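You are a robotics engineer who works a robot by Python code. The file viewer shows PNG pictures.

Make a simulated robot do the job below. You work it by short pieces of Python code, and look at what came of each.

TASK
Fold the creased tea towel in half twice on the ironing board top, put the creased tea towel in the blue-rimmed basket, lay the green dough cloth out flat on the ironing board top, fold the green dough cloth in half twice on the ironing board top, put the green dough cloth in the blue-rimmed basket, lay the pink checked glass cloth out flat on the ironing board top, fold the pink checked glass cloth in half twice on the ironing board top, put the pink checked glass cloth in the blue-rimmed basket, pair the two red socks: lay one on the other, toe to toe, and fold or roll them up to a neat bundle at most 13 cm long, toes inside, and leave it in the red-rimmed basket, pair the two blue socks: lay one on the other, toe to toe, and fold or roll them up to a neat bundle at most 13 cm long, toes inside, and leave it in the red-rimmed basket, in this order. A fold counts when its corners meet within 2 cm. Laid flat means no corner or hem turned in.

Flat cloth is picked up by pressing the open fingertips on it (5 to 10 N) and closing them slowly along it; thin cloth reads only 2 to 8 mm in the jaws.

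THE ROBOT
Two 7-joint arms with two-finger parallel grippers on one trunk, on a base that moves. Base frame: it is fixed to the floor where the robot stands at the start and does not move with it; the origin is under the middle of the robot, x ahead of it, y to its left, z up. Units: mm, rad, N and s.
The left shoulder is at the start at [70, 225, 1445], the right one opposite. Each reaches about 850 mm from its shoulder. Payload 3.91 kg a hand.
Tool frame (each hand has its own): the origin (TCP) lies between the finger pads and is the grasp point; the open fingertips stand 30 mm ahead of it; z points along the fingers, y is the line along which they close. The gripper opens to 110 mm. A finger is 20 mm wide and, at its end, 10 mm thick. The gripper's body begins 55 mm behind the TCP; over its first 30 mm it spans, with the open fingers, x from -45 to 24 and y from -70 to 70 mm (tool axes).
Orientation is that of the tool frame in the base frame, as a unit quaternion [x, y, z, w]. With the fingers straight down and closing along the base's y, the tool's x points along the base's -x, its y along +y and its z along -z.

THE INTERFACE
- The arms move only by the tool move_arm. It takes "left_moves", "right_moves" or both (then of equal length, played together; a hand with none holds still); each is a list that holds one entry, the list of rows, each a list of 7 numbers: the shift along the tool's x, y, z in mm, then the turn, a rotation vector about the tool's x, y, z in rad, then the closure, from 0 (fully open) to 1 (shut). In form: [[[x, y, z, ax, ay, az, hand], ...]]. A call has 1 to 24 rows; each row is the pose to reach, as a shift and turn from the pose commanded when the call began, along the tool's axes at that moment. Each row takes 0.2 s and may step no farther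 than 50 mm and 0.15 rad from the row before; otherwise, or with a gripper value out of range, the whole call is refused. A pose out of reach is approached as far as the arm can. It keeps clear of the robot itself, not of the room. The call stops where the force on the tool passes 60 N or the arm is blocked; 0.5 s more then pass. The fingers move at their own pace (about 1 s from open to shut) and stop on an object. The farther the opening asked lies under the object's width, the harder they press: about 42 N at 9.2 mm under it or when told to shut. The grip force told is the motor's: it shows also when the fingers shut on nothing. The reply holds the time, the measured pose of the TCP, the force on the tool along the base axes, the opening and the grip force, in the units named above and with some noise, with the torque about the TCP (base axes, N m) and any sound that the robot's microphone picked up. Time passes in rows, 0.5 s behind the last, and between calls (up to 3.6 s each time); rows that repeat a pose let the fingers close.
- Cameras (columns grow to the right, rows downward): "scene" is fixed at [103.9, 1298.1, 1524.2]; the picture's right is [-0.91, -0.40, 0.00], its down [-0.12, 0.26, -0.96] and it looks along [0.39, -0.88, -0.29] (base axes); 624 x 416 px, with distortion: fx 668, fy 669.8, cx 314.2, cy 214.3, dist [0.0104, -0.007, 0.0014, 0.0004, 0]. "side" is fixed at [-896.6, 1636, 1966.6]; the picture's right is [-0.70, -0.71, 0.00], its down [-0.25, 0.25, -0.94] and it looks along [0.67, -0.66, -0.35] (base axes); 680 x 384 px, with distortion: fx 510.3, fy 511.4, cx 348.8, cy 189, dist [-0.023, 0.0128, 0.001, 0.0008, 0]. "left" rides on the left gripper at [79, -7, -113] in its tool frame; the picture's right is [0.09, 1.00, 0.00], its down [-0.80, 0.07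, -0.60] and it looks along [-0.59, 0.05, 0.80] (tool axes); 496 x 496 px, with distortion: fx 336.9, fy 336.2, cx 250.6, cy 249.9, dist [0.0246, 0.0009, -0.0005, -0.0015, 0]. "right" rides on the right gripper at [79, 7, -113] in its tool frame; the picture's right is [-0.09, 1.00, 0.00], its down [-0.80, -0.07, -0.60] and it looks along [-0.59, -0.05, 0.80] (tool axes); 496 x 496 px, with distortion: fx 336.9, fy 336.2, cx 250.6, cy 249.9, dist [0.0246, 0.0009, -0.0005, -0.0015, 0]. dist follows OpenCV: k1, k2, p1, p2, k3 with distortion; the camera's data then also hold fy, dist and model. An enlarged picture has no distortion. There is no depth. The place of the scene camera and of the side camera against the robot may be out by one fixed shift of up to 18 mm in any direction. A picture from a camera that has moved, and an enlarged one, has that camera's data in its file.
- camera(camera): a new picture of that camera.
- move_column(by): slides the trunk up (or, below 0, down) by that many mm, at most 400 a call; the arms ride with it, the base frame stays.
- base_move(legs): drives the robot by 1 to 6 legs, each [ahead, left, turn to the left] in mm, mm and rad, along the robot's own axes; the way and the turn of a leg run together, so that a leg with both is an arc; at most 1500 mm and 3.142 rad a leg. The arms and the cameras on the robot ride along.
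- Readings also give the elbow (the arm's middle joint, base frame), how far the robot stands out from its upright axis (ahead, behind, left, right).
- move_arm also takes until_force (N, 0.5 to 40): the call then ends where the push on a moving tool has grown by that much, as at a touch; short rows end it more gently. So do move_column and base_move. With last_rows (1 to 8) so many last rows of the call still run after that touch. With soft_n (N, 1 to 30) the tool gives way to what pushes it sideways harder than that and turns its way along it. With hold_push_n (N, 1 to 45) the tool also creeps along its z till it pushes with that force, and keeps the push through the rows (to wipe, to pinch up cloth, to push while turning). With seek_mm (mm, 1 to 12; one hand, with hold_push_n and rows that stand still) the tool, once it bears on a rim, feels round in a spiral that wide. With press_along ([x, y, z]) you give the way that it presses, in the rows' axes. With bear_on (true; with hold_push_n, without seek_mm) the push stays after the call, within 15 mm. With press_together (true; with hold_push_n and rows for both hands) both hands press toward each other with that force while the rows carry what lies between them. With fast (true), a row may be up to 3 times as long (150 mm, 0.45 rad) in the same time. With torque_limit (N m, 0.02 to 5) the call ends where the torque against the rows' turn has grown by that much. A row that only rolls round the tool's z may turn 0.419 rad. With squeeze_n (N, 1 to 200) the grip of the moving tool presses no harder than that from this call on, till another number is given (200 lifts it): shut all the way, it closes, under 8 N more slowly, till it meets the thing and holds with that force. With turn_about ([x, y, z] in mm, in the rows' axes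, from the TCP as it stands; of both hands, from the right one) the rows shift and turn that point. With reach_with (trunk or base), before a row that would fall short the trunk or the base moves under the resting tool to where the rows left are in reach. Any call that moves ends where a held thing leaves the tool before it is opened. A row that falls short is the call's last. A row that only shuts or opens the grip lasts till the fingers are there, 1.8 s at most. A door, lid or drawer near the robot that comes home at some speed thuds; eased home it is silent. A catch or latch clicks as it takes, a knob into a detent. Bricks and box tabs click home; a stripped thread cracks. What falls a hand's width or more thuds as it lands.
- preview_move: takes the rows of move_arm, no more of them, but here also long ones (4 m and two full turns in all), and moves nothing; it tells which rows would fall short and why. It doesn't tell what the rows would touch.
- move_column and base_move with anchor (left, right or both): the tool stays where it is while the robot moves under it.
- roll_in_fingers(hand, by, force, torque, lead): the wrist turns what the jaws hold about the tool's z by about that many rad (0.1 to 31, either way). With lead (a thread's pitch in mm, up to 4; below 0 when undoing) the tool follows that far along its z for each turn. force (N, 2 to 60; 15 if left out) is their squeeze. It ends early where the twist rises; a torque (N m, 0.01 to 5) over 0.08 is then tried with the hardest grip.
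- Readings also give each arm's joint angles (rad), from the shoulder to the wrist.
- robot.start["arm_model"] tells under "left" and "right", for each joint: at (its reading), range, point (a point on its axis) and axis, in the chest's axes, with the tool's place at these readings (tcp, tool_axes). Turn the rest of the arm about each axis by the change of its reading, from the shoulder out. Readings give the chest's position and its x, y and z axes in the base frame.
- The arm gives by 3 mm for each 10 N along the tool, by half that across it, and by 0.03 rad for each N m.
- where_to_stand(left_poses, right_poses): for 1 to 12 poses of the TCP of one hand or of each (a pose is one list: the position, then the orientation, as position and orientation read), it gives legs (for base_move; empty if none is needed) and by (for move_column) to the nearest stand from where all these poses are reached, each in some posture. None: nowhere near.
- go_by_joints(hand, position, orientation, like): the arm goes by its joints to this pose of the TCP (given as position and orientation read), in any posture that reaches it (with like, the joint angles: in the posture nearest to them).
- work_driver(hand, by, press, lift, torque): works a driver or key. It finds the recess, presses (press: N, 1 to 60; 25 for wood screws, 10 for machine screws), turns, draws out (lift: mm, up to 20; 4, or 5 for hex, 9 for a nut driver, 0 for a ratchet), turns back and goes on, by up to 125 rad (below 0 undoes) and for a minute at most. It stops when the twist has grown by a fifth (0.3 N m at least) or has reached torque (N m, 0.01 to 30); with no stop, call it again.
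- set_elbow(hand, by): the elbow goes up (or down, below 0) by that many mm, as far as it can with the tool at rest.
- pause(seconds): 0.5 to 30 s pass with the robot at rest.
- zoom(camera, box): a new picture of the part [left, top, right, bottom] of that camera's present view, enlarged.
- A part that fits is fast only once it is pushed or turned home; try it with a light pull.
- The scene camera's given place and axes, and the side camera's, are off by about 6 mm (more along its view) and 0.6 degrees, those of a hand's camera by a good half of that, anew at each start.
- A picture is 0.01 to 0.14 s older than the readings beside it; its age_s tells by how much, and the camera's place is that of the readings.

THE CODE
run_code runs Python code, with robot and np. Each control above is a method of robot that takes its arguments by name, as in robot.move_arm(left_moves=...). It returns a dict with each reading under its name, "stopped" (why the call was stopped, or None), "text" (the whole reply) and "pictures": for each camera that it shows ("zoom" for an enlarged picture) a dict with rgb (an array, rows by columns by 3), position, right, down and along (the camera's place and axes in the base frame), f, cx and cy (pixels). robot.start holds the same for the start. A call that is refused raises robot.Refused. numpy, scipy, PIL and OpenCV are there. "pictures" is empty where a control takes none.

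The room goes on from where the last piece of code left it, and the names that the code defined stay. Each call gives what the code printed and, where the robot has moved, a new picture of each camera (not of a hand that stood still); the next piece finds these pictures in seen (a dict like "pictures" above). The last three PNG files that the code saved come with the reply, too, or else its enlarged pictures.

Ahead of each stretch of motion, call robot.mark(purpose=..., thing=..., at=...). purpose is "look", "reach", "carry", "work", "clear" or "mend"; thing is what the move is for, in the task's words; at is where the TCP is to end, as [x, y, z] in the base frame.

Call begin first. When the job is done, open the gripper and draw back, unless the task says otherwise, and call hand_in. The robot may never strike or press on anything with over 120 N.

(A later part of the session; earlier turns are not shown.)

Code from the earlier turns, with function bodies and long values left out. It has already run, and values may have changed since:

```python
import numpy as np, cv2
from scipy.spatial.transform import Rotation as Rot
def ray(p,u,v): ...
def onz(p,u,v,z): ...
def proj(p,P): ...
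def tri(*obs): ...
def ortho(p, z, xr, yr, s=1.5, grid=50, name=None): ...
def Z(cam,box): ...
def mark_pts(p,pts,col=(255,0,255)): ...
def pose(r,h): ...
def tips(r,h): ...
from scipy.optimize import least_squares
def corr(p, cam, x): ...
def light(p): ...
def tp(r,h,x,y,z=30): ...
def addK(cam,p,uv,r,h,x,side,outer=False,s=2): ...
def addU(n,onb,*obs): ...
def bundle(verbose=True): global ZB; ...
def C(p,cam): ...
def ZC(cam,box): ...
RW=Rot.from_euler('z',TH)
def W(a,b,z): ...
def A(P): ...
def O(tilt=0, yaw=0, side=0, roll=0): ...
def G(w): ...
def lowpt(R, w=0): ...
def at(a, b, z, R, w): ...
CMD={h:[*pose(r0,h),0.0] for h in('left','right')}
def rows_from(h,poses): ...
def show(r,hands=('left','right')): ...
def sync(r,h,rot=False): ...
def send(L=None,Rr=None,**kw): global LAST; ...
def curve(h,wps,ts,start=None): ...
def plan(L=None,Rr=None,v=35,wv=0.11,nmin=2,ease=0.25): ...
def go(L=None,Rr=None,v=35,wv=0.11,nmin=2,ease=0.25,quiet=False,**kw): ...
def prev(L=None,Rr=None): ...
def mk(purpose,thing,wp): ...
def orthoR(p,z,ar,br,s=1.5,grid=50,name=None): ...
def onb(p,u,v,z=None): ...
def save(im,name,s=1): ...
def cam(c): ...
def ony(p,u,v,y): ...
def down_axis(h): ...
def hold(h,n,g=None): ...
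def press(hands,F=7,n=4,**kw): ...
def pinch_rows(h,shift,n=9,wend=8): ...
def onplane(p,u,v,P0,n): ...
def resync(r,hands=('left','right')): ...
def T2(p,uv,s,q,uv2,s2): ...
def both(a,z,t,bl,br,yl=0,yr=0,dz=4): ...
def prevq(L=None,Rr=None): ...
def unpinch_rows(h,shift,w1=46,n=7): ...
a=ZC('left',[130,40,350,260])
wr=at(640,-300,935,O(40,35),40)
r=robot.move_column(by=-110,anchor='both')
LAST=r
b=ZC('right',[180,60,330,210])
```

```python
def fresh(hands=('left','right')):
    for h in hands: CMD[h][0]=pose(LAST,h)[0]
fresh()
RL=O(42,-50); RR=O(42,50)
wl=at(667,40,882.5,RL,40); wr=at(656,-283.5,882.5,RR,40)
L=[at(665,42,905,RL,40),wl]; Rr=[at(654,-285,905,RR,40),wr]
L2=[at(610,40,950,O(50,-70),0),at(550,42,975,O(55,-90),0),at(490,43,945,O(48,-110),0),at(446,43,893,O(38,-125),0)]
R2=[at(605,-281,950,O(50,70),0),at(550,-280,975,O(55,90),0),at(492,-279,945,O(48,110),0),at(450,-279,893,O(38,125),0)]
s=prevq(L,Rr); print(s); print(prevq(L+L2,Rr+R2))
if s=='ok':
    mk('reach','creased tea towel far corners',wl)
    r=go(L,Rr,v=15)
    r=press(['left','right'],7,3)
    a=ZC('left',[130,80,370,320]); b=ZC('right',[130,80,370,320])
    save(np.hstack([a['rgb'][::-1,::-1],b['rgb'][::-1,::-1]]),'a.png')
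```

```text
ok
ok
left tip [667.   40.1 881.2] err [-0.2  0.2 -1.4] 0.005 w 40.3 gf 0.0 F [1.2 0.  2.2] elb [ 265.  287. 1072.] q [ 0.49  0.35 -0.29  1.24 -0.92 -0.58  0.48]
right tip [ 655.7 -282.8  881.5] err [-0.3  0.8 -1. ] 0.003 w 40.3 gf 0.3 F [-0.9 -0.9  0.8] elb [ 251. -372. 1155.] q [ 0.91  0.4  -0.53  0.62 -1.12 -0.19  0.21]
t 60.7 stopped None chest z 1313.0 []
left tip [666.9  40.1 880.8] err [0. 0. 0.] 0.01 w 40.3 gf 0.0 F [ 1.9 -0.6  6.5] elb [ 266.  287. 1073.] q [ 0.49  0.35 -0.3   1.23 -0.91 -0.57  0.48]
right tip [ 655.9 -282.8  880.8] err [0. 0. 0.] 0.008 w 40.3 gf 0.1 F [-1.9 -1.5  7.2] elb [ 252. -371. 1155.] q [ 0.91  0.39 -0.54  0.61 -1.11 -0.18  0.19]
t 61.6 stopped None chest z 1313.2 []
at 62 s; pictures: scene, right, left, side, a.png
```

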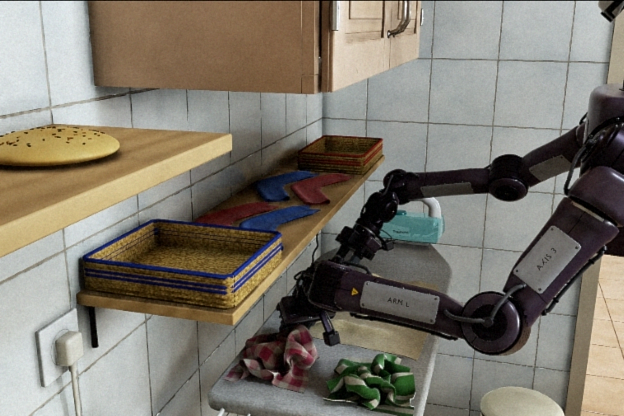

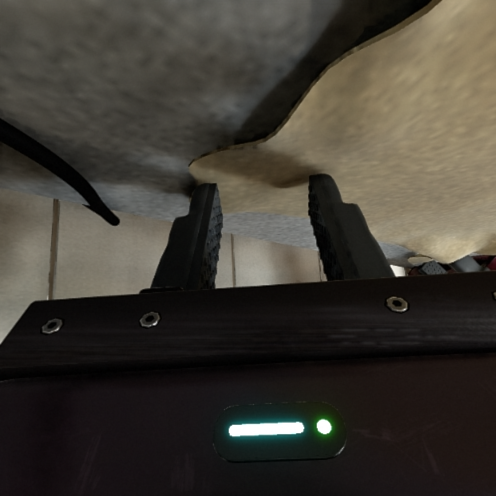

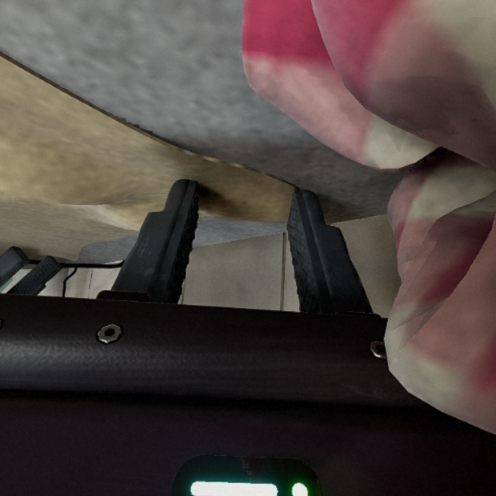

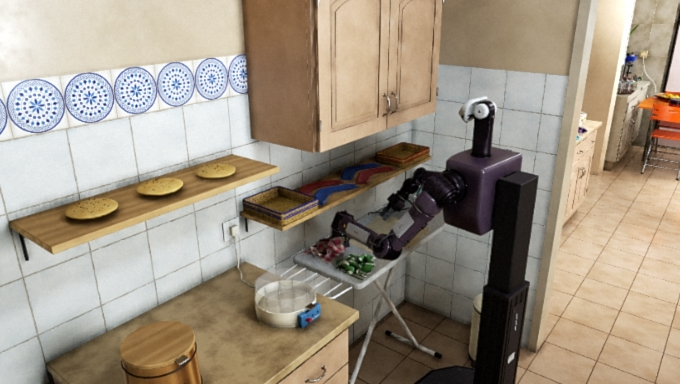

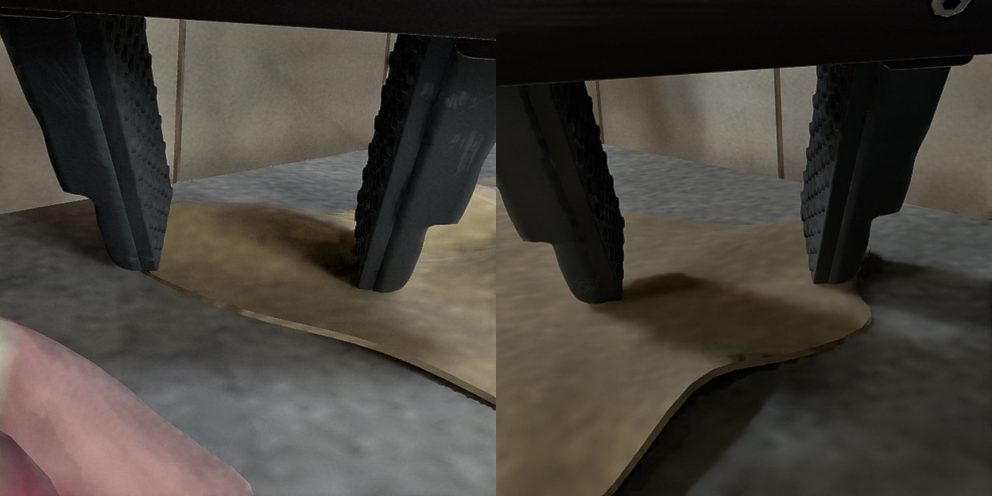

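```python
cl=CMD['left'][1].apply([0,-1,0]); cr=CMD['right'][1].apply([0,1,0]); print(A(cl),A(cr))
mk('work','creased tea towel: pinch far corners',CMD['left'][0]+cl*18)
r=send(pinch_rows('left',cl*18,8),pinch_rows('right',cr*18,8),hold_push_n=7,press_along=down_axis('left')); show(r)
a=ZC('left',[130,80,370,320]); b=ZC('right',[130,80,370,320])
save(np.hstack([a['rgb'][::-1,::-1],b['rgb'][::-1,::-1]]),'a.png')
```

```text
[-7.66044443e-01 -6.42787610e-01  2.77555756e-17] [-0.76604444  0.64278761  0.        ]
left tip [655.   30.1 880.8] err [0. 0. 0.] 0.012 w 0.0 gf 3.1 F [2.4 0.7 7.5] elb [ 256.  286. 1066.] q [ 0.46  0.34 -0.3   1.29 -0.89 -0.6   0.5 ]
right tip [ 644.2 -272.2  880.8] err [0. 0. 0.] 0.013 w 0.0 gf 1.1 F [ 1.3 -3.4  6.8] elb [ 233. -377. 1138.] q [ 0.82  0.43 -0.51  0.77 -1.11 -0.22  0.26]
t 64.4 stopped None chest z 1313.0 []
at 64 s; pictures: scene, right, left, side, a.png
```

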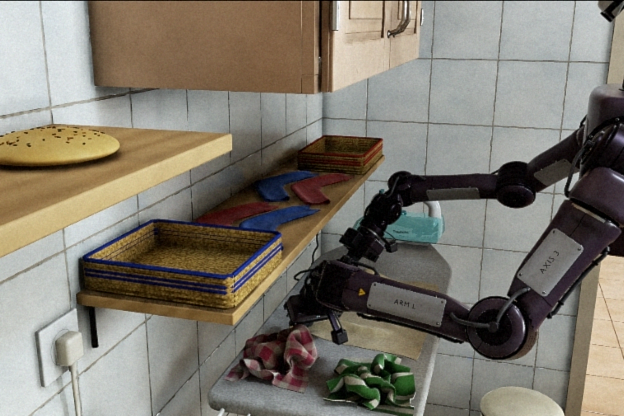

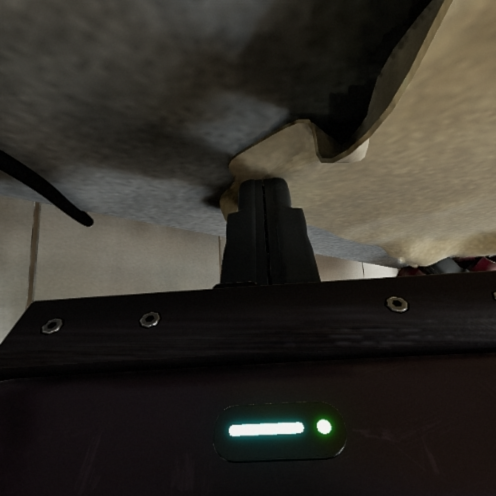

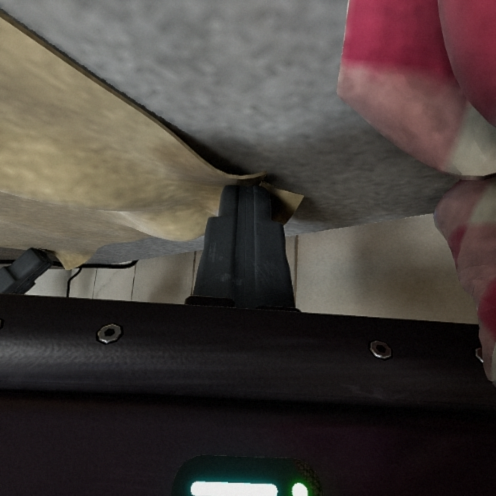

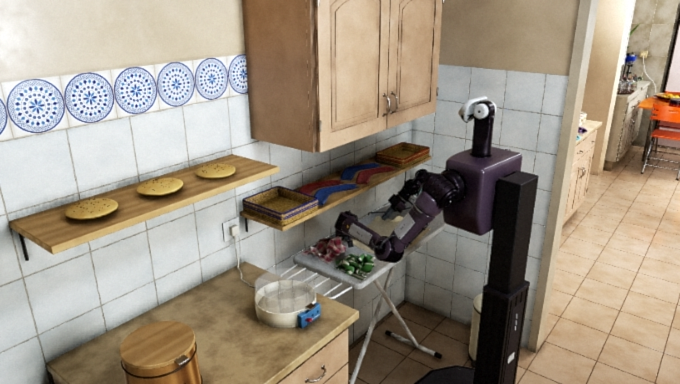

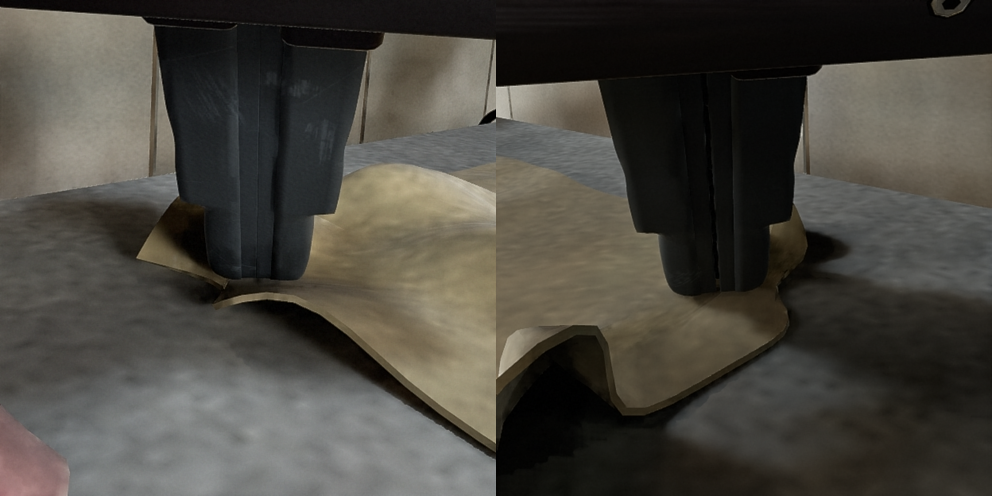

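```python
def stroke(h,d,n):
    P,R,g=CMD[h]; return [(P+np.array(d)*(i+1)/n,R,g) for i in range(n)]
mk('mend','creased tea towel: smooth the corners out',CMD['left'][0]+W(16,38,0))
r=send(stroke('left',W(16,38,0),7),stroke('right',W(26,-46,0),7),hold_push_n=5,press_along=down_axis('left')); show(r)
wl=at(630,70,935,O(42,-60),56); wr=at(630,-315,935,O(42,60),56)
mk('reach','creased tea towel far edge',wl)
r=go([at(666,70,905,RL,0),wl],[at(666,-318,905,RR,0),wr],v=20)
pl=cam('left'); pr=cam('right'); ps=ZC('scene',[240,250,460,390])
a=orthoR(pl,881,(560,760),(-80,150),s=2.2); b=orthoR(pr,881,(560,760),(-400,-170),s=2.2)
save(np.hstack([a,b]),'o1.png')
```

```text
left tip [668.4  66.1 880.8] err [0. 0. 0.] 0.007 w 0.0 gf 2.6 F [ 0.1 -2.7  3.8] elb [ 265.  299. 1075.] q [ 0.49  0.39 -0.26  1.22 -0.95 -0.54  0.48]
right tip [ 665.2 -307.9  880.9] err [0. 0. 0.] 0.007 w 0.0 gf 0.1 F [-3.4  3.7  6. ] elb [ 293. -348. 1206.] q [ 1.14  0.3  -0.64  0.14 -1.12 -0.04  0.  ]
t 66.2 stopped None chest z 1313.0 ["right hand out of reach, approached as far as the arm can: row 7 (row 7: the arm can't take that pose from this posture; short by 8.0 mm and 0.0 rad)"]
left tip [630.5  70.2 933.1] err [ 0.5  0.  -1.9] 0.006 w 56.5 gf 0.1 F [-0.6 -1.4 -0.5] elb [ 265.  319. 1082.] q [ 0.5   0.46 -0.2   1.39 -1.25 -0.52  0.59]
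right tip [ 629.5 -317.5  933. ] err [-0.5 -2.4 -2. ] 0.005 w 56.1 gf 0.0 F [-1.9 -2.1 -0.7] elb [ 256. -399. 1190.] q [ 1.05  0.5  -0.65  0.59 -1.34 -0.06  0.15]
t 68.0 stopped None chest z 1310.9 []
at 68 s; pictures: scene, right, left, side, o1.png
```

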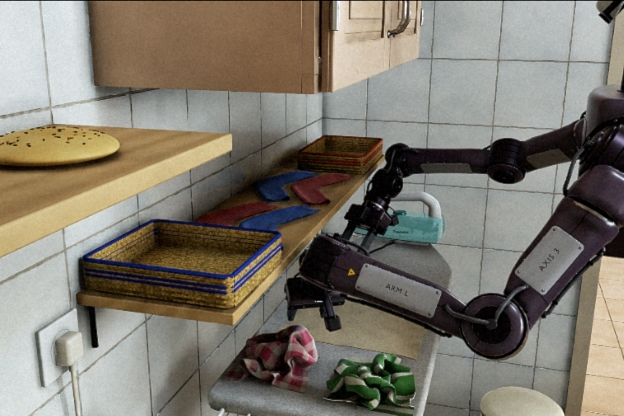

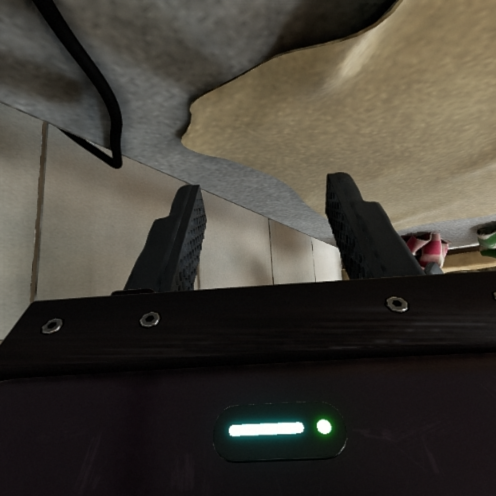

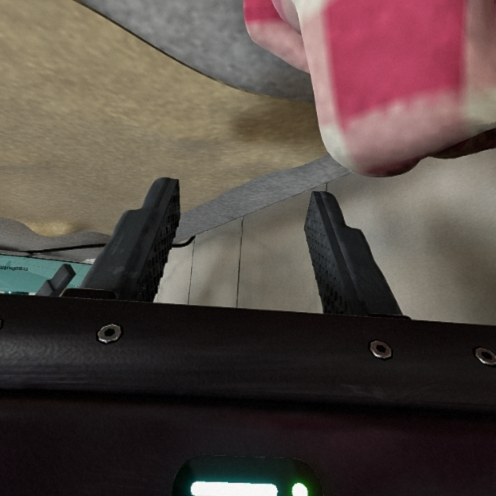

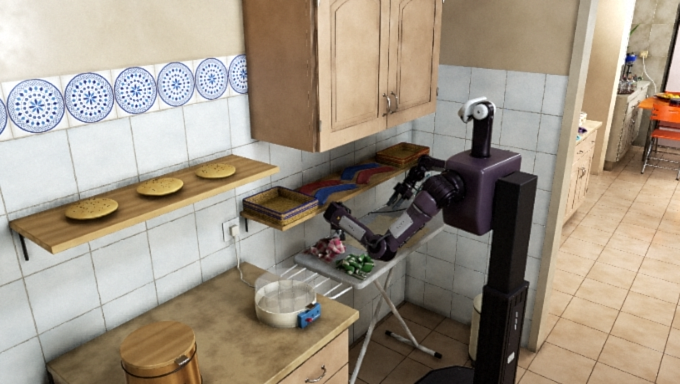

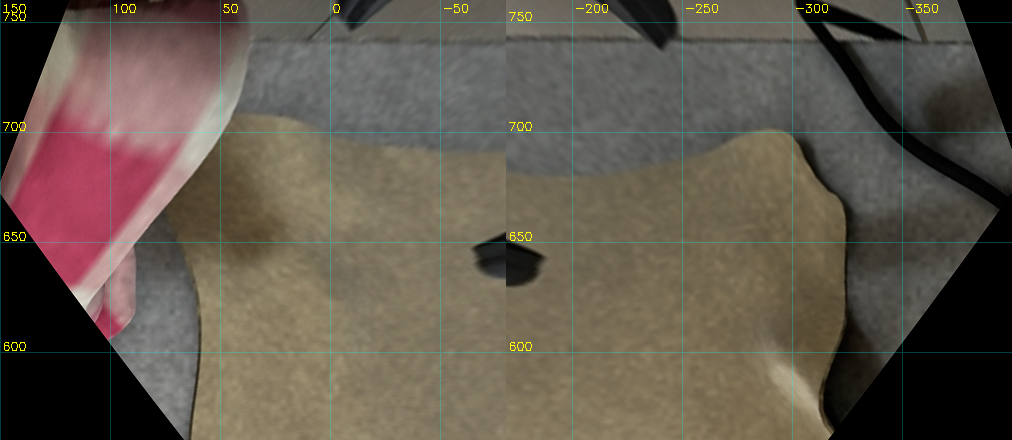

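```python
q=ZC('side',[330,260,560,384]); save(q,'a.png',1.4)
orthoR(q,0,(-400,900),(-900,500),s=0.6,grid=100,name='b.png')
s_=cam('scene'); d_=cam('side')
print(T2(s_,(521,403),1,d_,(486,301),1))
print(LAST['stands out'],LAST['robot x, y, heading'])
```

```text
(array([ 162.5, -554.1,  443. ]), [4.1, 4.1])
[710.0, 260.0, 420.0, 460.0] [2.3, 0.6, -0.0]
at 68 s; pictures: a.png, b.png
```

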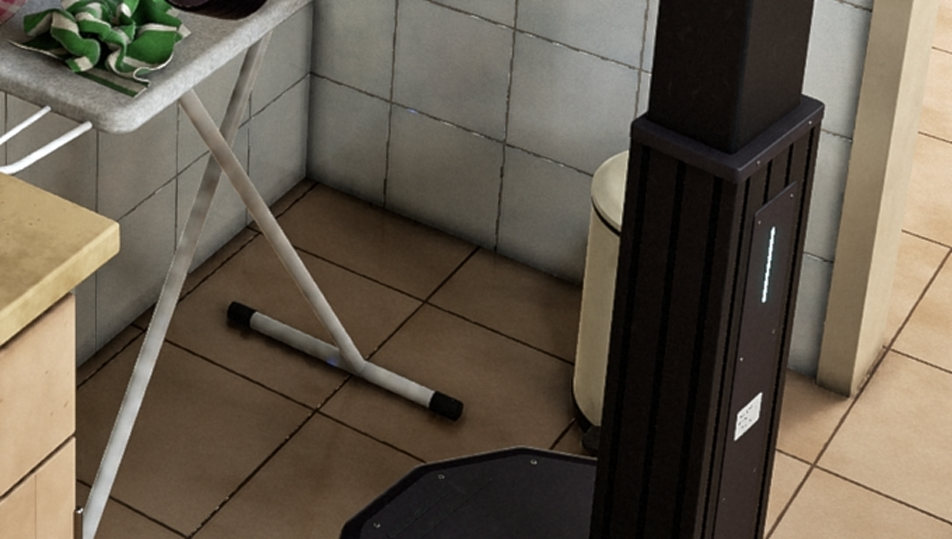

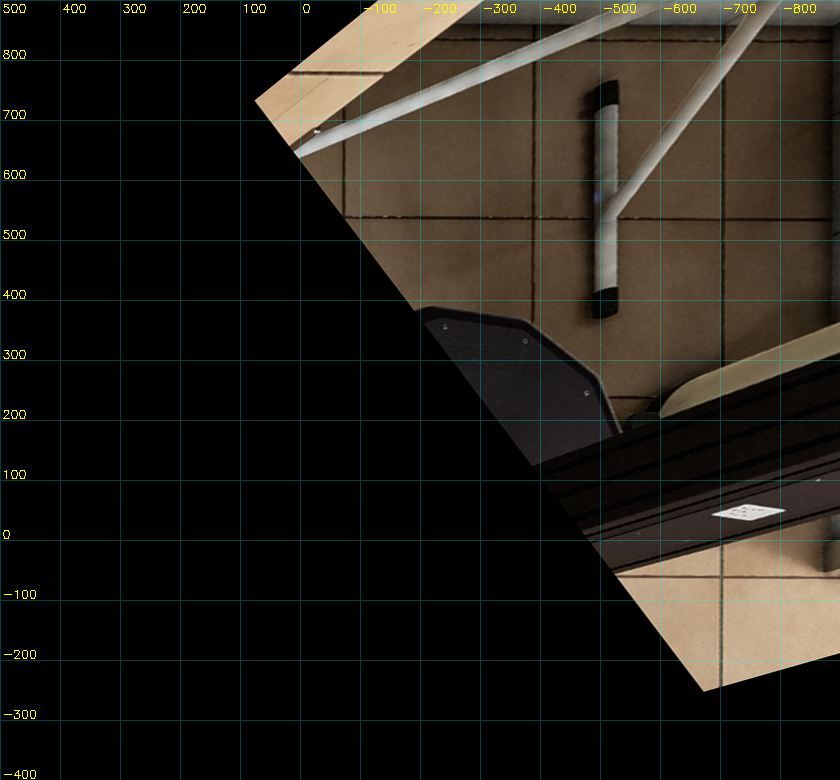

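```python
fresh()
RL=O(15,-90); RR=O(15,90)
wl=at(438,45,950,RL,52); wr=at(438,-280,950,RR,52)
L=[at(540,55,955,O(30,-72),52),wl]; Rr=[at(540,-300,955,O(30,72),52),wr]
s=prevq(L,Rr); print(s)
if s=='ok':
    mk('reach','creased tea towel near corners',wl)
    r=go(L,Rr,v=30)
    r=robot.move_column(by=130,anchor='both'); LAST=r; show(r)
    pl=cam('left'); pr=cam('right'); ps=ZC('scene',[240,250,460,390])
    a=orthoR(pl,881,(350,560),(-80,150),s=2.2); b=orthoR(pr,881,(350,560),(-400,-170),s=2.2)
    save(np.hstack([a,b]),'o1.png')
    orthoR(ps,881,(360,760),(-400,160),s=1.6,name='o2.png');
```

```text
ok
left tip [438.1  45.4 949.5] err [ 0.1  0.5 -0.5] 0.003 w 52.6 gf 0.1 F [0.7 0.3 1.2] elb [ 329.  378. 1203.] q [ 1.04  0.77 -1.17  1.92 -1.46 -0.25  1.17]
right tip [ 436.7 -279.7  949.4] err [-1.3  0.3 -0.6] 0.003 w 52.1 gf 0.1 F [-0.8 -0.5 -0.6] elb [ 186. -489. 1259.] q [ 1.28  0.95 -1.41  1.71 -1.37  0.04  0.59]
t 70.7 stopped None chest z 1310.6 []
left tip [437.5  45.8 948.9] err [-0.4  0.9 -1.1] 0.004 w 52.6 gf 0.2 F [1.  0.2 2.3] elb [ 308.  368. 1286.] q [ 0.84  0.72 -1.3   1.68 -1.14 -0.39  0.87]
right tip [ 436.9 -279.4  948.6] err [-1.1  0.6 -1.4] 0.003 w 52.1 gf 0.1 F [-0.8  0.3 -2. ] elb [ 196. -468. 1340.] q [ 1.08  0.84 -1.53  1.47 -1.1  -0.05  0.41]
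t 73.1 stopped None chest z 1440.1 []
at 73 s; pictures: scene, right, left, side, o1.png, o2.png
```

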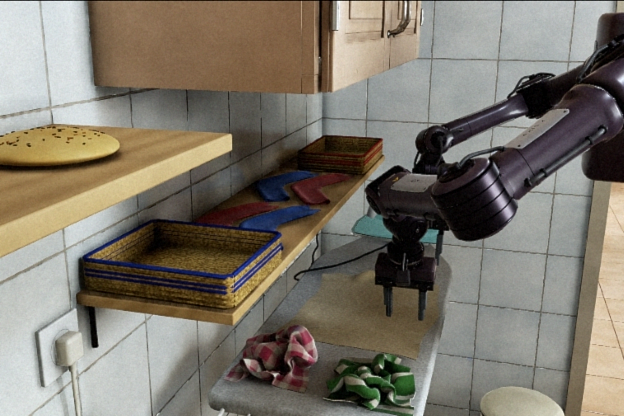

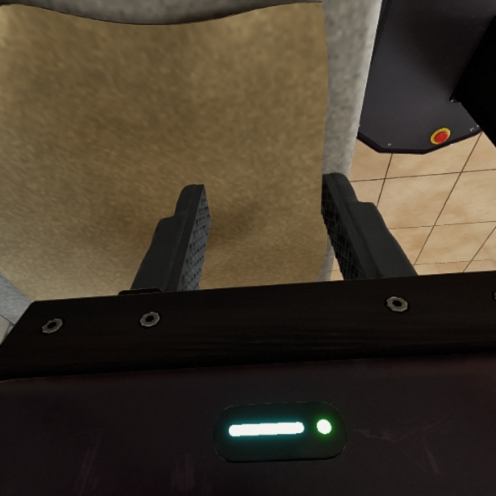

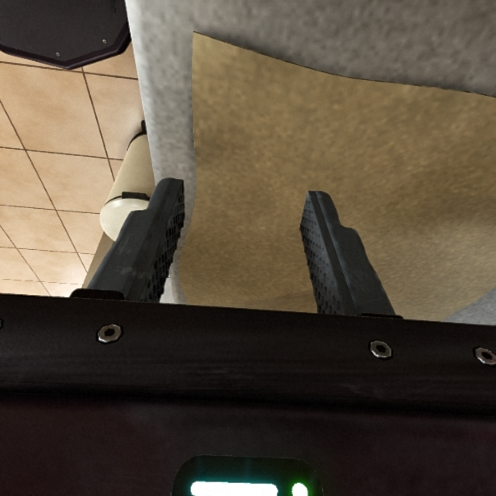

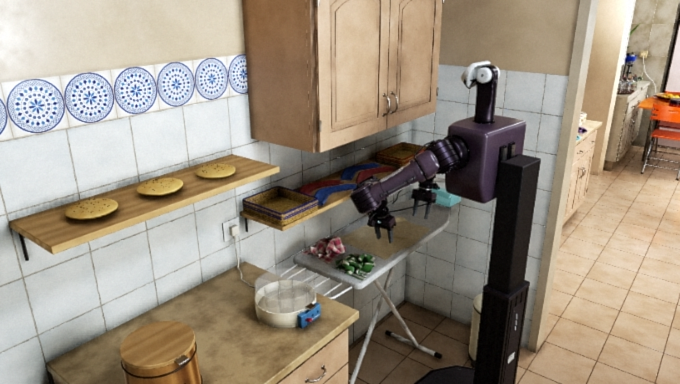

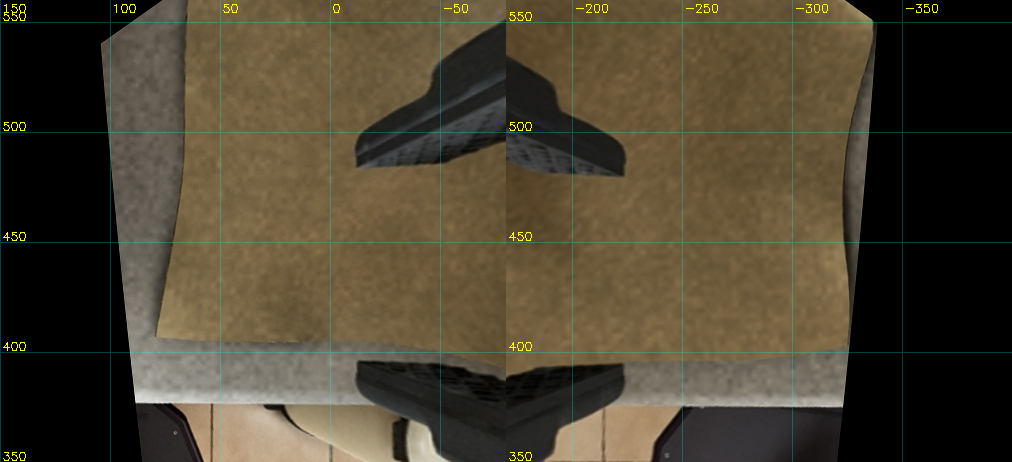

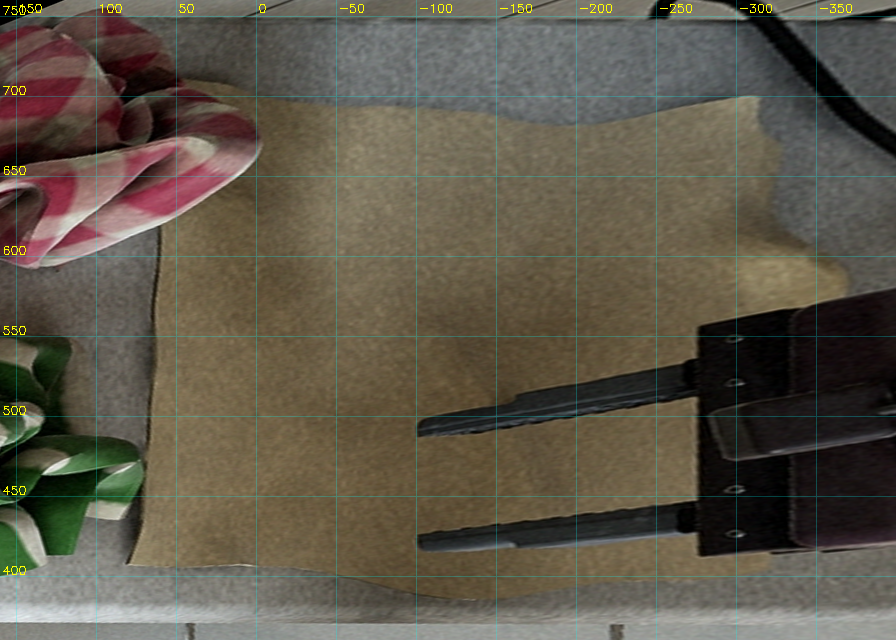

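```python
fresh()
RL=O(10,-90); RR=O(10,90)
wl=at(442,46,882,RL,52); wr=at(434,-296,882,RR,52)
mk('reach','creased tea towel near corners',wl)
r=go([wl],[wr],v=20)
r=press(['left','right'],7,3)
mk('work','creased tea towel: pinch near corners',wl)
r=send(pinch_rows('left',np.zeros(3),9),pinch_rows('right',np.zeros(3),9),hold_push_n=7,press_along=down_axis('left')); show(r)
a=ZC('scene',[290,255,460,375]); save(a,'a.png',1.5)
```

```text
left tip [442.3  44.5 882.3] err [ 0.3 -1.6  0.3] 0.003 w 52.6 gf 0.0 F [-0.9 -0.9  1.6] elb [ 312.  334. 1262.] q [ 0.81  0.59 -1.38  1.46 -1.05 -0.46  0.77]
right tip [ 434.8 -296.9  882.7] err [ 0.9 -0.8  0.7] 0.002 w 52.1 gf 0.1 F [ 0.2 -0.3  0.3] elb [ 206. -447. 1315.] q [ 1.01  0.74 -1.59  1.31 -1.   -0.12  0.33]
t 74.3 stopped None chest z 1439.8 []
left tip [442.5  45.3 880.9] err [0. 0. 0.] 0.004 w 52.4 gf 0.0 F [-1.  -2.2  6.1] elb [ 312.  333. 1262.] q [ 0.81  0.58 -1.38  1.44 -1.04 -0.46  0.76]
right tip [ 434.6 -296.9  880.7] err [0. 0. 0.] 0.004 w 52.4 gf 0.9 F [-0.9 -0.9  7.8] elb [ 207. -445. 1313.] q [ 1.    0.74 -1.59  1.29 -1.   -0.12  0.33]
t 75.1 stopped None chest z 1440.0 []
left tip [442.3  44.8 880.9] err [0. 0. 0.] 0.006 w 0.0 gf 32.8 F [ 0.3 -2.1  5.1] elb [ 312.  333. 1262.] q [ 0.8   0.58 -1.38  1.44 -1.04 -0.45  0.75]
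right tip [ 433.9 -296.7  880.7] err [0. 0. 0.] 0.004 w 0.0 gf 2.1 F [-2.7 -1.7  7.9] elb [ 207. -445. 1313.] q [ 1.    0.74 -1.59  1.29 -1.   -0.12  0.33]
t 84.5 stopped None chest z 1439.9 []
at 85 s; pictures: scene, right, left, side, a.png
```

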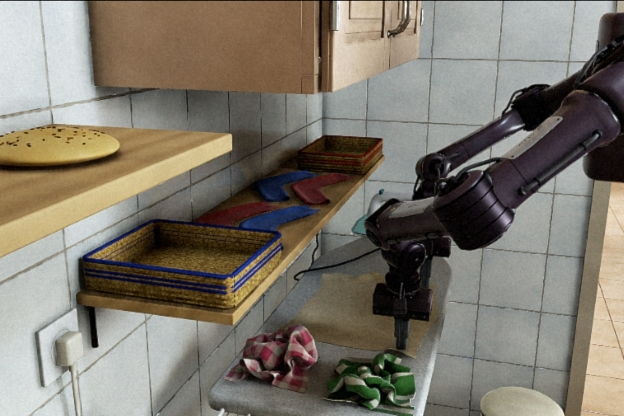

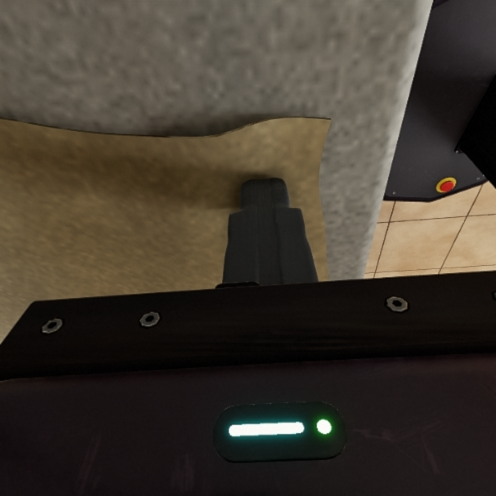

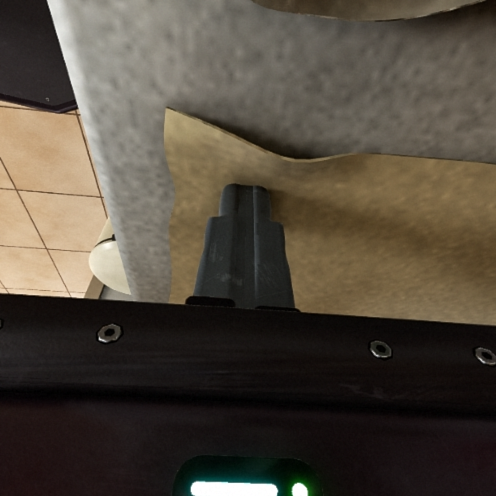

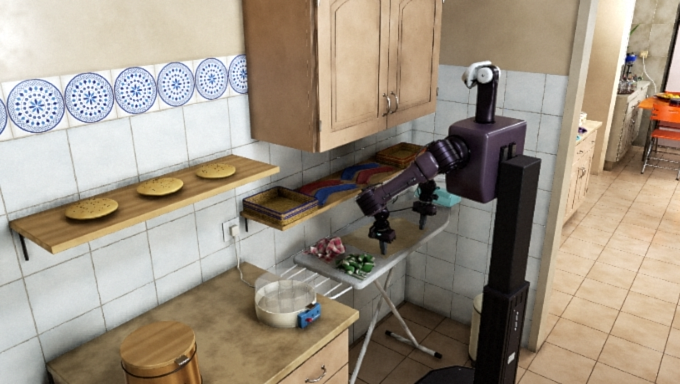

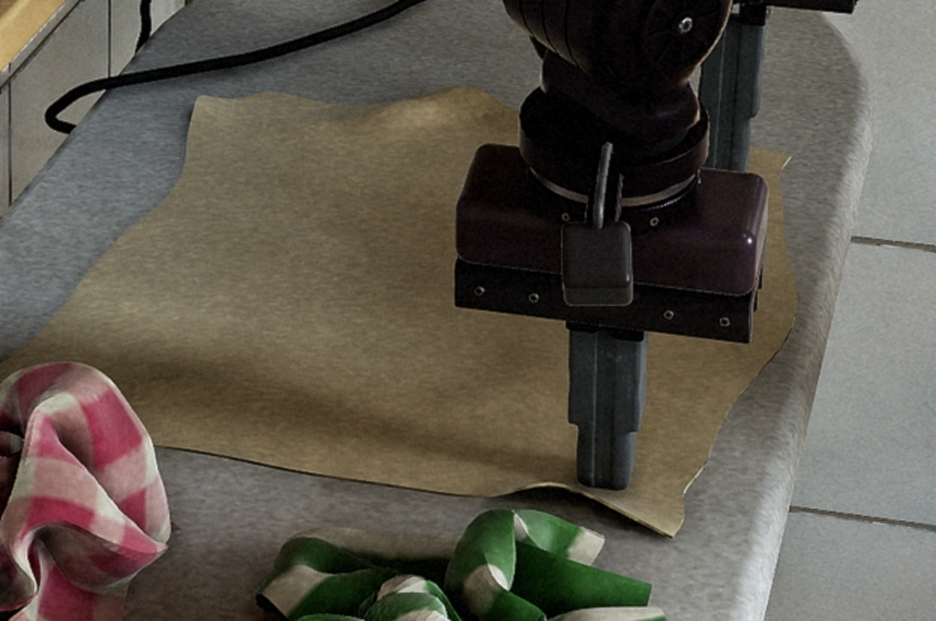

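```python
mk('mend','creased tea towel: draw it clear of the shelf',CMD['left'][0]+W(-20,0,0))
r=send(stroke('left',W(-22,0,0),4),stroke('right',W(-20,0,0),4),hold_push_n=6,press_along=down_axis('left')); show(r)
RL=O(5,-90); RR=O(5,90)
wl=at(520,18,925,RL,110); wr=at(515,-283,925,RR,110)
mk('reach','creased tea towel middle line',wl)
r=go([at(425,42,905,O(10,-90),0),wl],[at(418,-294,905,O(10,90),0),wr],v=22)
ps=ZC('scene',[240,250,460,390])
orthoR(ps,881,(360,760),(-400,160),s=1.6,name='o2.png');
q=ZC('scene',[300,170,440,330]); save(q,'a.png',1.2)
P,R=pose(r,'left'); wc=P+R.apply([0,0,-190]); print(A(wc), proj(q,[wc,wc+W(45,0,0),wc+W(60,0,0)])*1.2)
```

```text
left tip [422.8  45.5 880.9] err [0. 0. 0.] 0.009 w 0.0 gf 32.4 F [2.3 1.3 5.8] elb [ 303.  343. 1259.] q [ 0.77  0.62 -1.38  1.53 -1.03 -0.49  0.78]
right tip [ 417.4 -296.4  880.8] err [0. 0. 0.] 0.01 w 0.0 gf 1.3 F [3.2 1.  3.6] elb [ 192. -457. 1314.] q [ 0.98  0.8  -1.58  1.38 -0.97 -0.16  0.35]
t 85.7 stopped None chest z 1439.9 []
left tip [518.5  17.3 921.9] err [-1.5 -0.6 -3.1] 0.004 w 110.0 gf 0.0 F [ 1.2 -0.7  3. ] elb [ 353.  265. 1283.] q [ 0.98  0.36 -1.34  1.14 -1.24 -0.43  0.76]
right tip [ 513.4 -283.1  920.8] err [-1.6 -0.1 -4.2] 0.002 w 110.0 gf 0.0 F [-0.1  0.8 -0.4] elb [ 262. -397. 1325.] q [ 1.13  0.51 -1.57  1.03 -1.16 -0.14  0.33]
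t 88.4 stopped None chest z 1439.8 []
[ 518.97237574   26.93535253 1141.94496448] [[370.2304074  153.38495437]
 [300.67783318 147.47819428]
 [277.76431888 145.53226154]]
at 88 s; pictures: scene, right, left, side, o2.png, a.png
```

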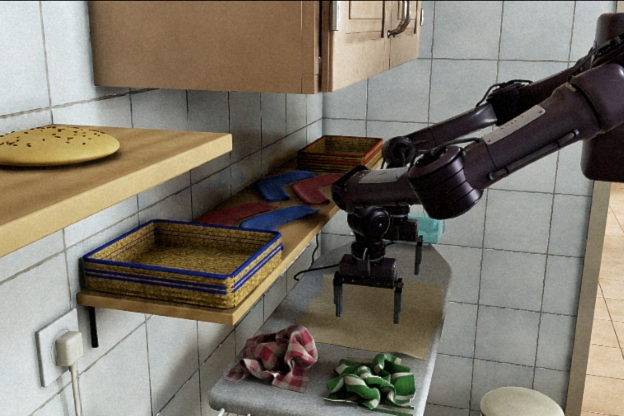

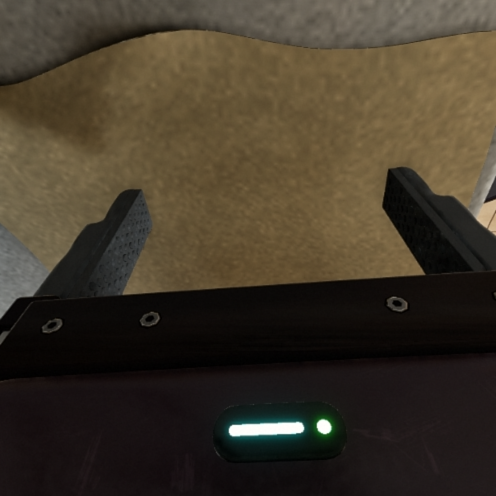

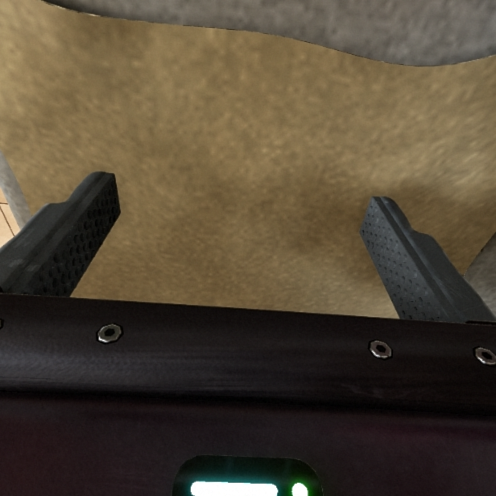

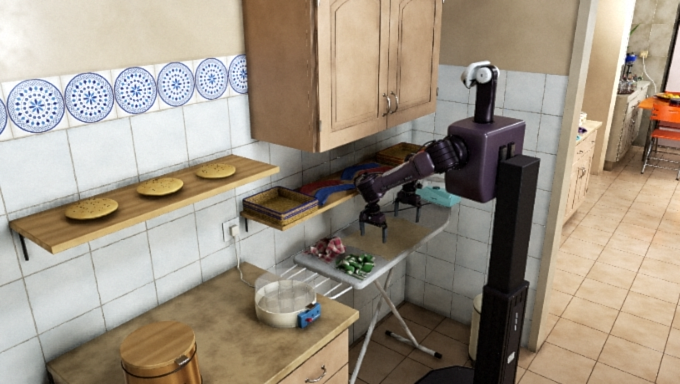

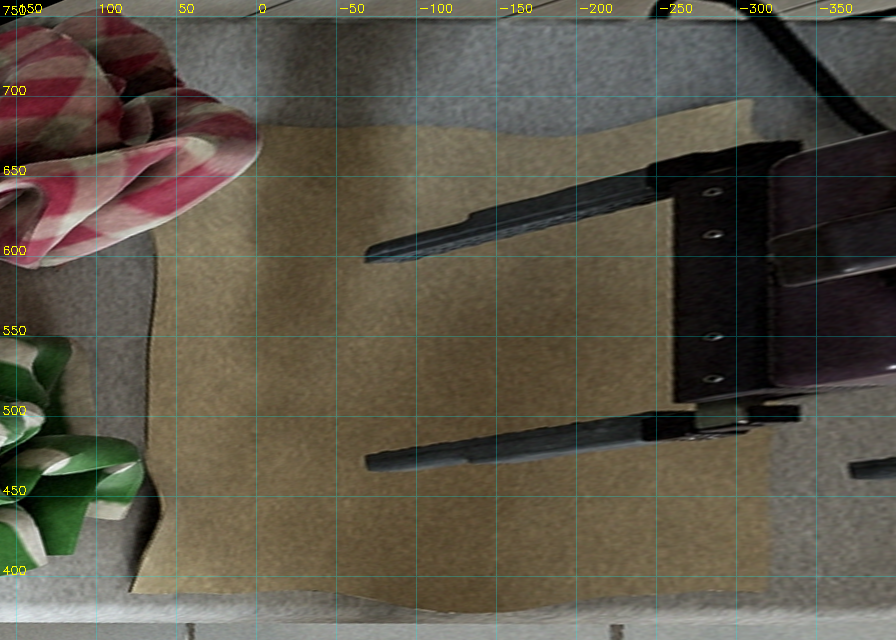

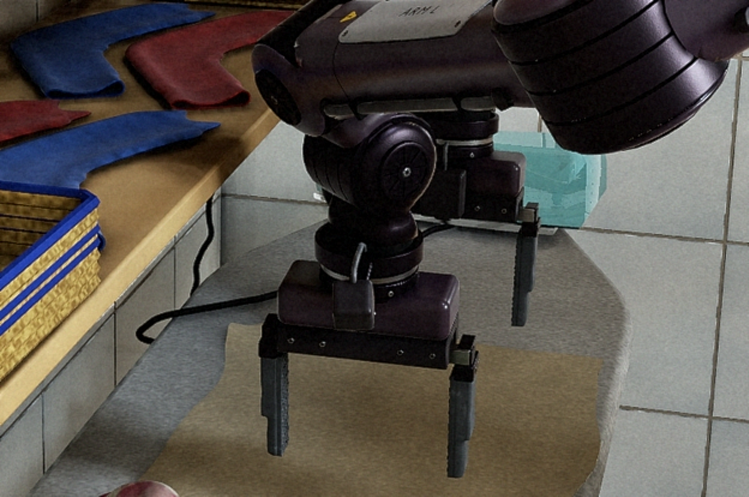

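```python
AM=robot.start['arm_model']
def fk(h,q,r=None):
    m=AM[h]; Rc=np.eye(3); t=np.zeros(3); pts=[];axs=[]
    for i in range(7):
        p=Rc@np.array(m['point'][i])+t; ax=Rc@np.array(m['axis'][i]); pts.append(p); axs.append(ax)
        Ri=Rot.from_rotvec(ax/np.linalg.norm(ax)*(q[i]-m['at'][i])).as_matrix()
        Rc=Ri@Rc; t=Ri@(t-p)+p
    tcp=Rc@np.array(m['tcp'])+t
    r=r or LAST; Cx=np.array(r['chest axes']).T; c0=np.array(r['chest position'])
    return [Cx@p+c0 for p in pts],[Cx@x for x in axs],Cx@tcp+c0
for h in('left','right'):
    pts,axs,tcp=fk(h,LAST[h+'_joint angles'])
    print(h,[A(p).round().tolist() for p in pts[3:]],A(axs[4]).round(2),A(axs[5]).round(2),A(tcp).round(1),A(LAST[h+'_position']).round(1))
pts,axs,tcp=fk('left',LAST['left_joint angles'])
print(proj(q,[pts[4],pts[4]+axs[4]*40,pts[4]-axs[4]*40,pts[5]])*1.2)
q2=ZC('side',[335,160,425,230]); save(mark_pts(q2,[pts[4],pts[4]+axs[4]*40,pts[4]-axs[4]*40,pts[5]]+[W(611,b,1134) for b in range(-100,200,20)]),'a.png',1.3)
```

```text
left [[355.0, 264.0, 1283.0], [537.0, 55.0, 1210.0], [515.0, 27.0, 1144.0], [515.0, 22.0, 1089.0]] [-0.63 -0.62  0.47] [-0.72  0.69 -0.06] [515.2   9.5 954.6] [518.5  10.  952.7]
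right [[264.0, -397.0, 1324.0], [512.0, -307.0, 1216.0], [509.0, -291.0, 1142.0], [510.0, -287.0, 1088.0]] [ 0.32 -0.92 -0.21] [0.95 0.32 0.03] [ 510.2 -274.9  953.2] [ 513.4 -275.7  951.6]
[[335.87229716  57.97186951]
 [384.88260418  21.58994308]
 [286.00641497  94.9889169 ]
 [376.52385538 150.97055021]]
at 88 s; pictures: a.png
```

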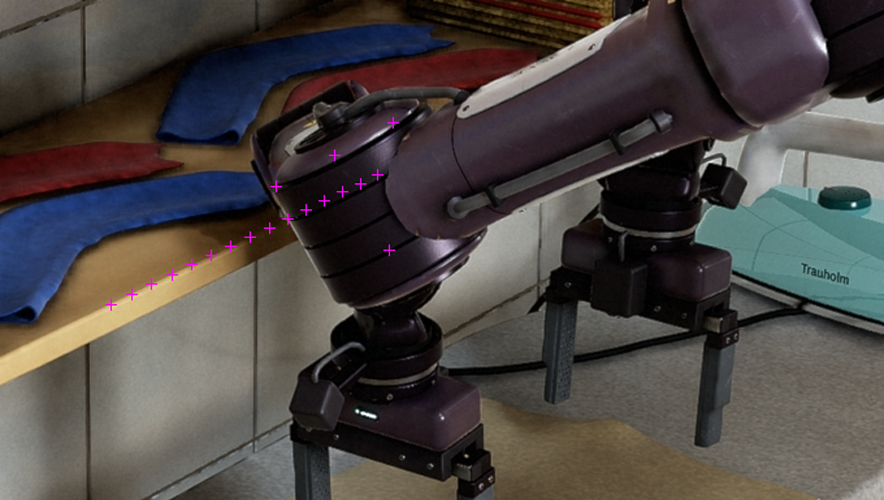

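```python
mk('reach','creased tea towel middle line',at(538,18,882,RL,110))
r=robot.set_elbow(hand='left',by=-70); LAST=r; show(r,['left'])
def wrist(h):
    pts,axs,tcp=fk(h,LAST[h+'_joint angles']); print(h,'j5',A(pts[4]).round(),A(axs[4]).round(2),'j6',A(pts[5]).round())
wrist('left')
fresh()
wl=at(538,20,882,RL,110); wr=at(542,-287,882,RR,110)
if A(fk('left',LAST['left_joint angles'])[0][4])[0]<522:
    r=go([wl],[wr],v=15)
    wrist('left'); wrist('right')
    r=press(['left','right'],8,3)
```

```text
left tip [517.9  17.5 921.7] err [-2.  -0.4 -3.3] 0.006 w 110.0 gf 0.0 F [-0.8  0.4  2.4] elb [ 301.  239. 1217.] q [ 0.66  0.23 -0.7   1.07 -1.39 -0.92  0.45]
t 89.7 stopped None chest z 1440.6 []
left j5 [ 541.   85. 1183.] [-0.26 -0.47  0.84] j6 [ 515.   28. 1143.]
at 90 s; pictures: scene, side
```

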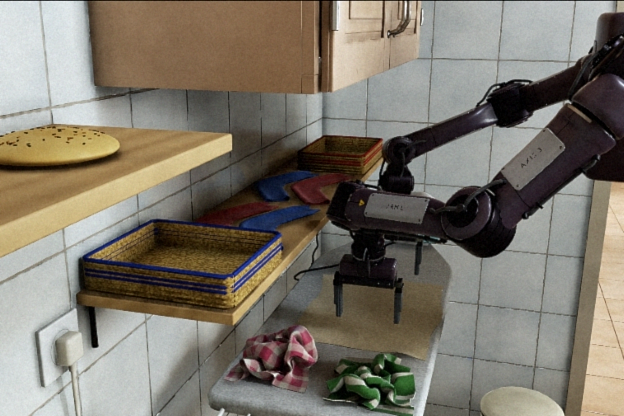

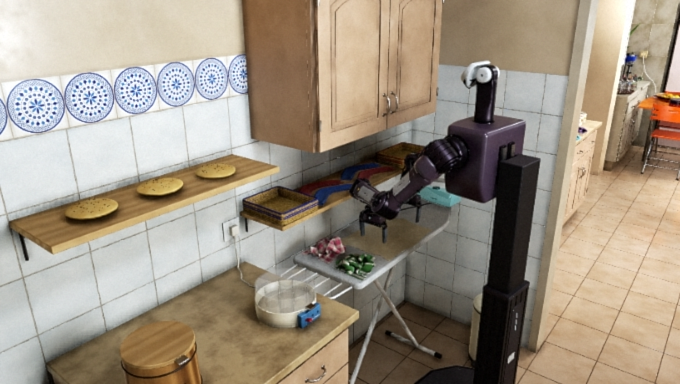

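```python
def fkR(h,q,r=None):
    m=AM[h]; Rc=np.eye(3); t=np.zeros(3); pts=[];axs=[]
    for i in range(7):
        p=Rc@np.array(m['point'][i])+t; ax=Rc@np.array(m['axis'][i]); pts.append(p); axs.append(ax)
        Ri=Rot.from_rotvec(ax/np.linalg.norm(ax)*(q[i]-m['at'][i])).as_matrix(); Rc=Ri@Rc; t=Ri@(t-p)+p
    r=r or LAST; Cx=np.array(r['chest axes']).T; c0=np.array(r['chest position'])
    return np.array([Cx@p+c0 for p in pts]),np.array([Cx@x for x in axs]),Cx@(Rc@np.array(m['tcp'])+t)+c0,Cx@Rc@np.array(m['tool_axes']).T
def ik(h,P,R,q0,ez=None):
    rg=np.array(AM[h]['range']); q0=np.clip(q0,rg[:,0]+1e-3,rg[:,1]-1e-3)
    def f(q):
        pts,axs,tcp,M=fkR(h,q); e=[*(tcp-P),*(Rot.from_matrix(M.T@R.as_matrix()).as_rotvec()*300),*((q-q0)*0.5)]
        if ez is not None: e.append((pts[3][2]-ez)*0.3)
        return e
    s=least_squares(f,q0,bounds=(rg[:,0],rg[:,1])); return s.x,float(np.linalg.norm(s.fun[:6]))
def boxd(Pr,lo,hi): return np.linalg.norm(np.maximum(0,np.maximum(np.array(lo)-Pr,Pr-np.array(hi))),axis=-1)
def clear(h,q):
    pts,axs,tcp,M=fkR(h,q); S=[]
    S+=[(pts[4]+axs[4]*k_,42) for k_ in(-22,0,22)]+[(pts[5]+axs[5]*k_,38) for k_ in(-8,8)]
    S+=[(pts[3]+(pts[4]-pts[3])*k_,42) for k_ in np.linspace(0,1,7)]+[(pts[3],65)]
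    S+=[(tcp+M@np.array(v),rr) for v,rr in(((0,0,-120),38),((88,0,-122),18),((-30,10,-80),17),((-30,-10,-80),17),((-30,10,-100),17),((-30,-10,-100),17),((0,45,-80),24),((0,-45,-80),24))]
    Pr=RW.inv().apply(np.array([s[0] for s in S])); rr=np.array([s[1] for s in S])
    return dict(shelf=round(float((boxd(Pr,(611,-700,1115),(870,495,1135))-rr).min())),cup=round(float((boxd(Pr,(505,-505,1424),(870,396,2100))-rr).min())))
wl=at(538,20,881,RL,110); wr=at(542,-287,881,RR,110)
for h,w in(('left',wl),('right',wr)):
    q_=np.array(LAST[h+'_joint angles'])
    for ez in(1200,1240,1280,1310,1340,1370):
        q_,e=ik(h,w[0],w[1],q_,ez); print(h,ez,round(e,1),q_.round(2),A(fkR(h,q_)[0][4]).round(),clear(h,q_))
```

```text
left 1200 0.0 [ 0.58  0.11 -0.48  0.89 -1.08 -1.09 -0.02] [ 537.   99. 1130.] {'shelf': 28, 'cup': 232}
left 1240 0.0 [ 0.79  0.22 -0.96  0.84 -1.17 -0.69  0.35] [ 554.   79. 1155.] {'shelf': 9, 'cup': 191}
left 1280 0.0 [ 0.99  0.26 -1.43  0.87 -1.11 -0.34  0.62] [ 552.   56. 1170.] {'shelf': 11, 'cup': 142}
left 1310 0.0 [ 1.12  0.25 -1.75  0.92 -1.02 -0.12  0.8 ] [ 544.   42. 1175.] {'shelf': 20, 'cup': 109}
left 1340 0.0 [ 1.26  0.21 -2.04  0.98 -0.88  0.07  1.  ] [ 534.   33. 1176.] {'shelf': 30, 'cup': 80}
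left 1370 0.0 [ 1.38  0.14 -2.34  1.03 -0.69  0.23  1.22] [ 522.   30. 1174.] {'shelf': 34, 'cup': 57}
right 1200 0.0 [ 0.57  0.09 -0.05  0.78 -0.74 -1.29 -1.01] [ 481. -336. 1118.] {'shelf': 28, 'cup': 243}
right 1240 0.0 [ 0.77  0.21 -0.45  0.58 -1.07 -0.94 -0.53] [ 512. -352. 1140.] {'shelf': 26, 'cup': 221}
right 1280 0.0 [ 0.96  0.26 -1.08  0.49 -1.16 -0.43 -0.16] [ 537. -333. 1166.] {'shelf': 25, 'cup': 182}
right 1310 0.0 [ 1.12  0.27 -1.67  0.58 -1.07  0.03  0.17] [ 542. -301. 1176.] {'shelf': 25, 'cup': 160}
right 1340 0.0 [ 1.26  0.26 -2.13  0.72 -0.86  0.31  0.5 ] [ 531. -282. 1174.] {'shelf': 26, 'cup': 145}
right 1370 0.0 [ 1.39  0.2  -2.53  0.84 -0.56  0.49  0.85] [ 516. -279. 1169.] {'shelf': 27, 'cup': 130}
at 90 s; pictures: none, as the robot has not moved
```

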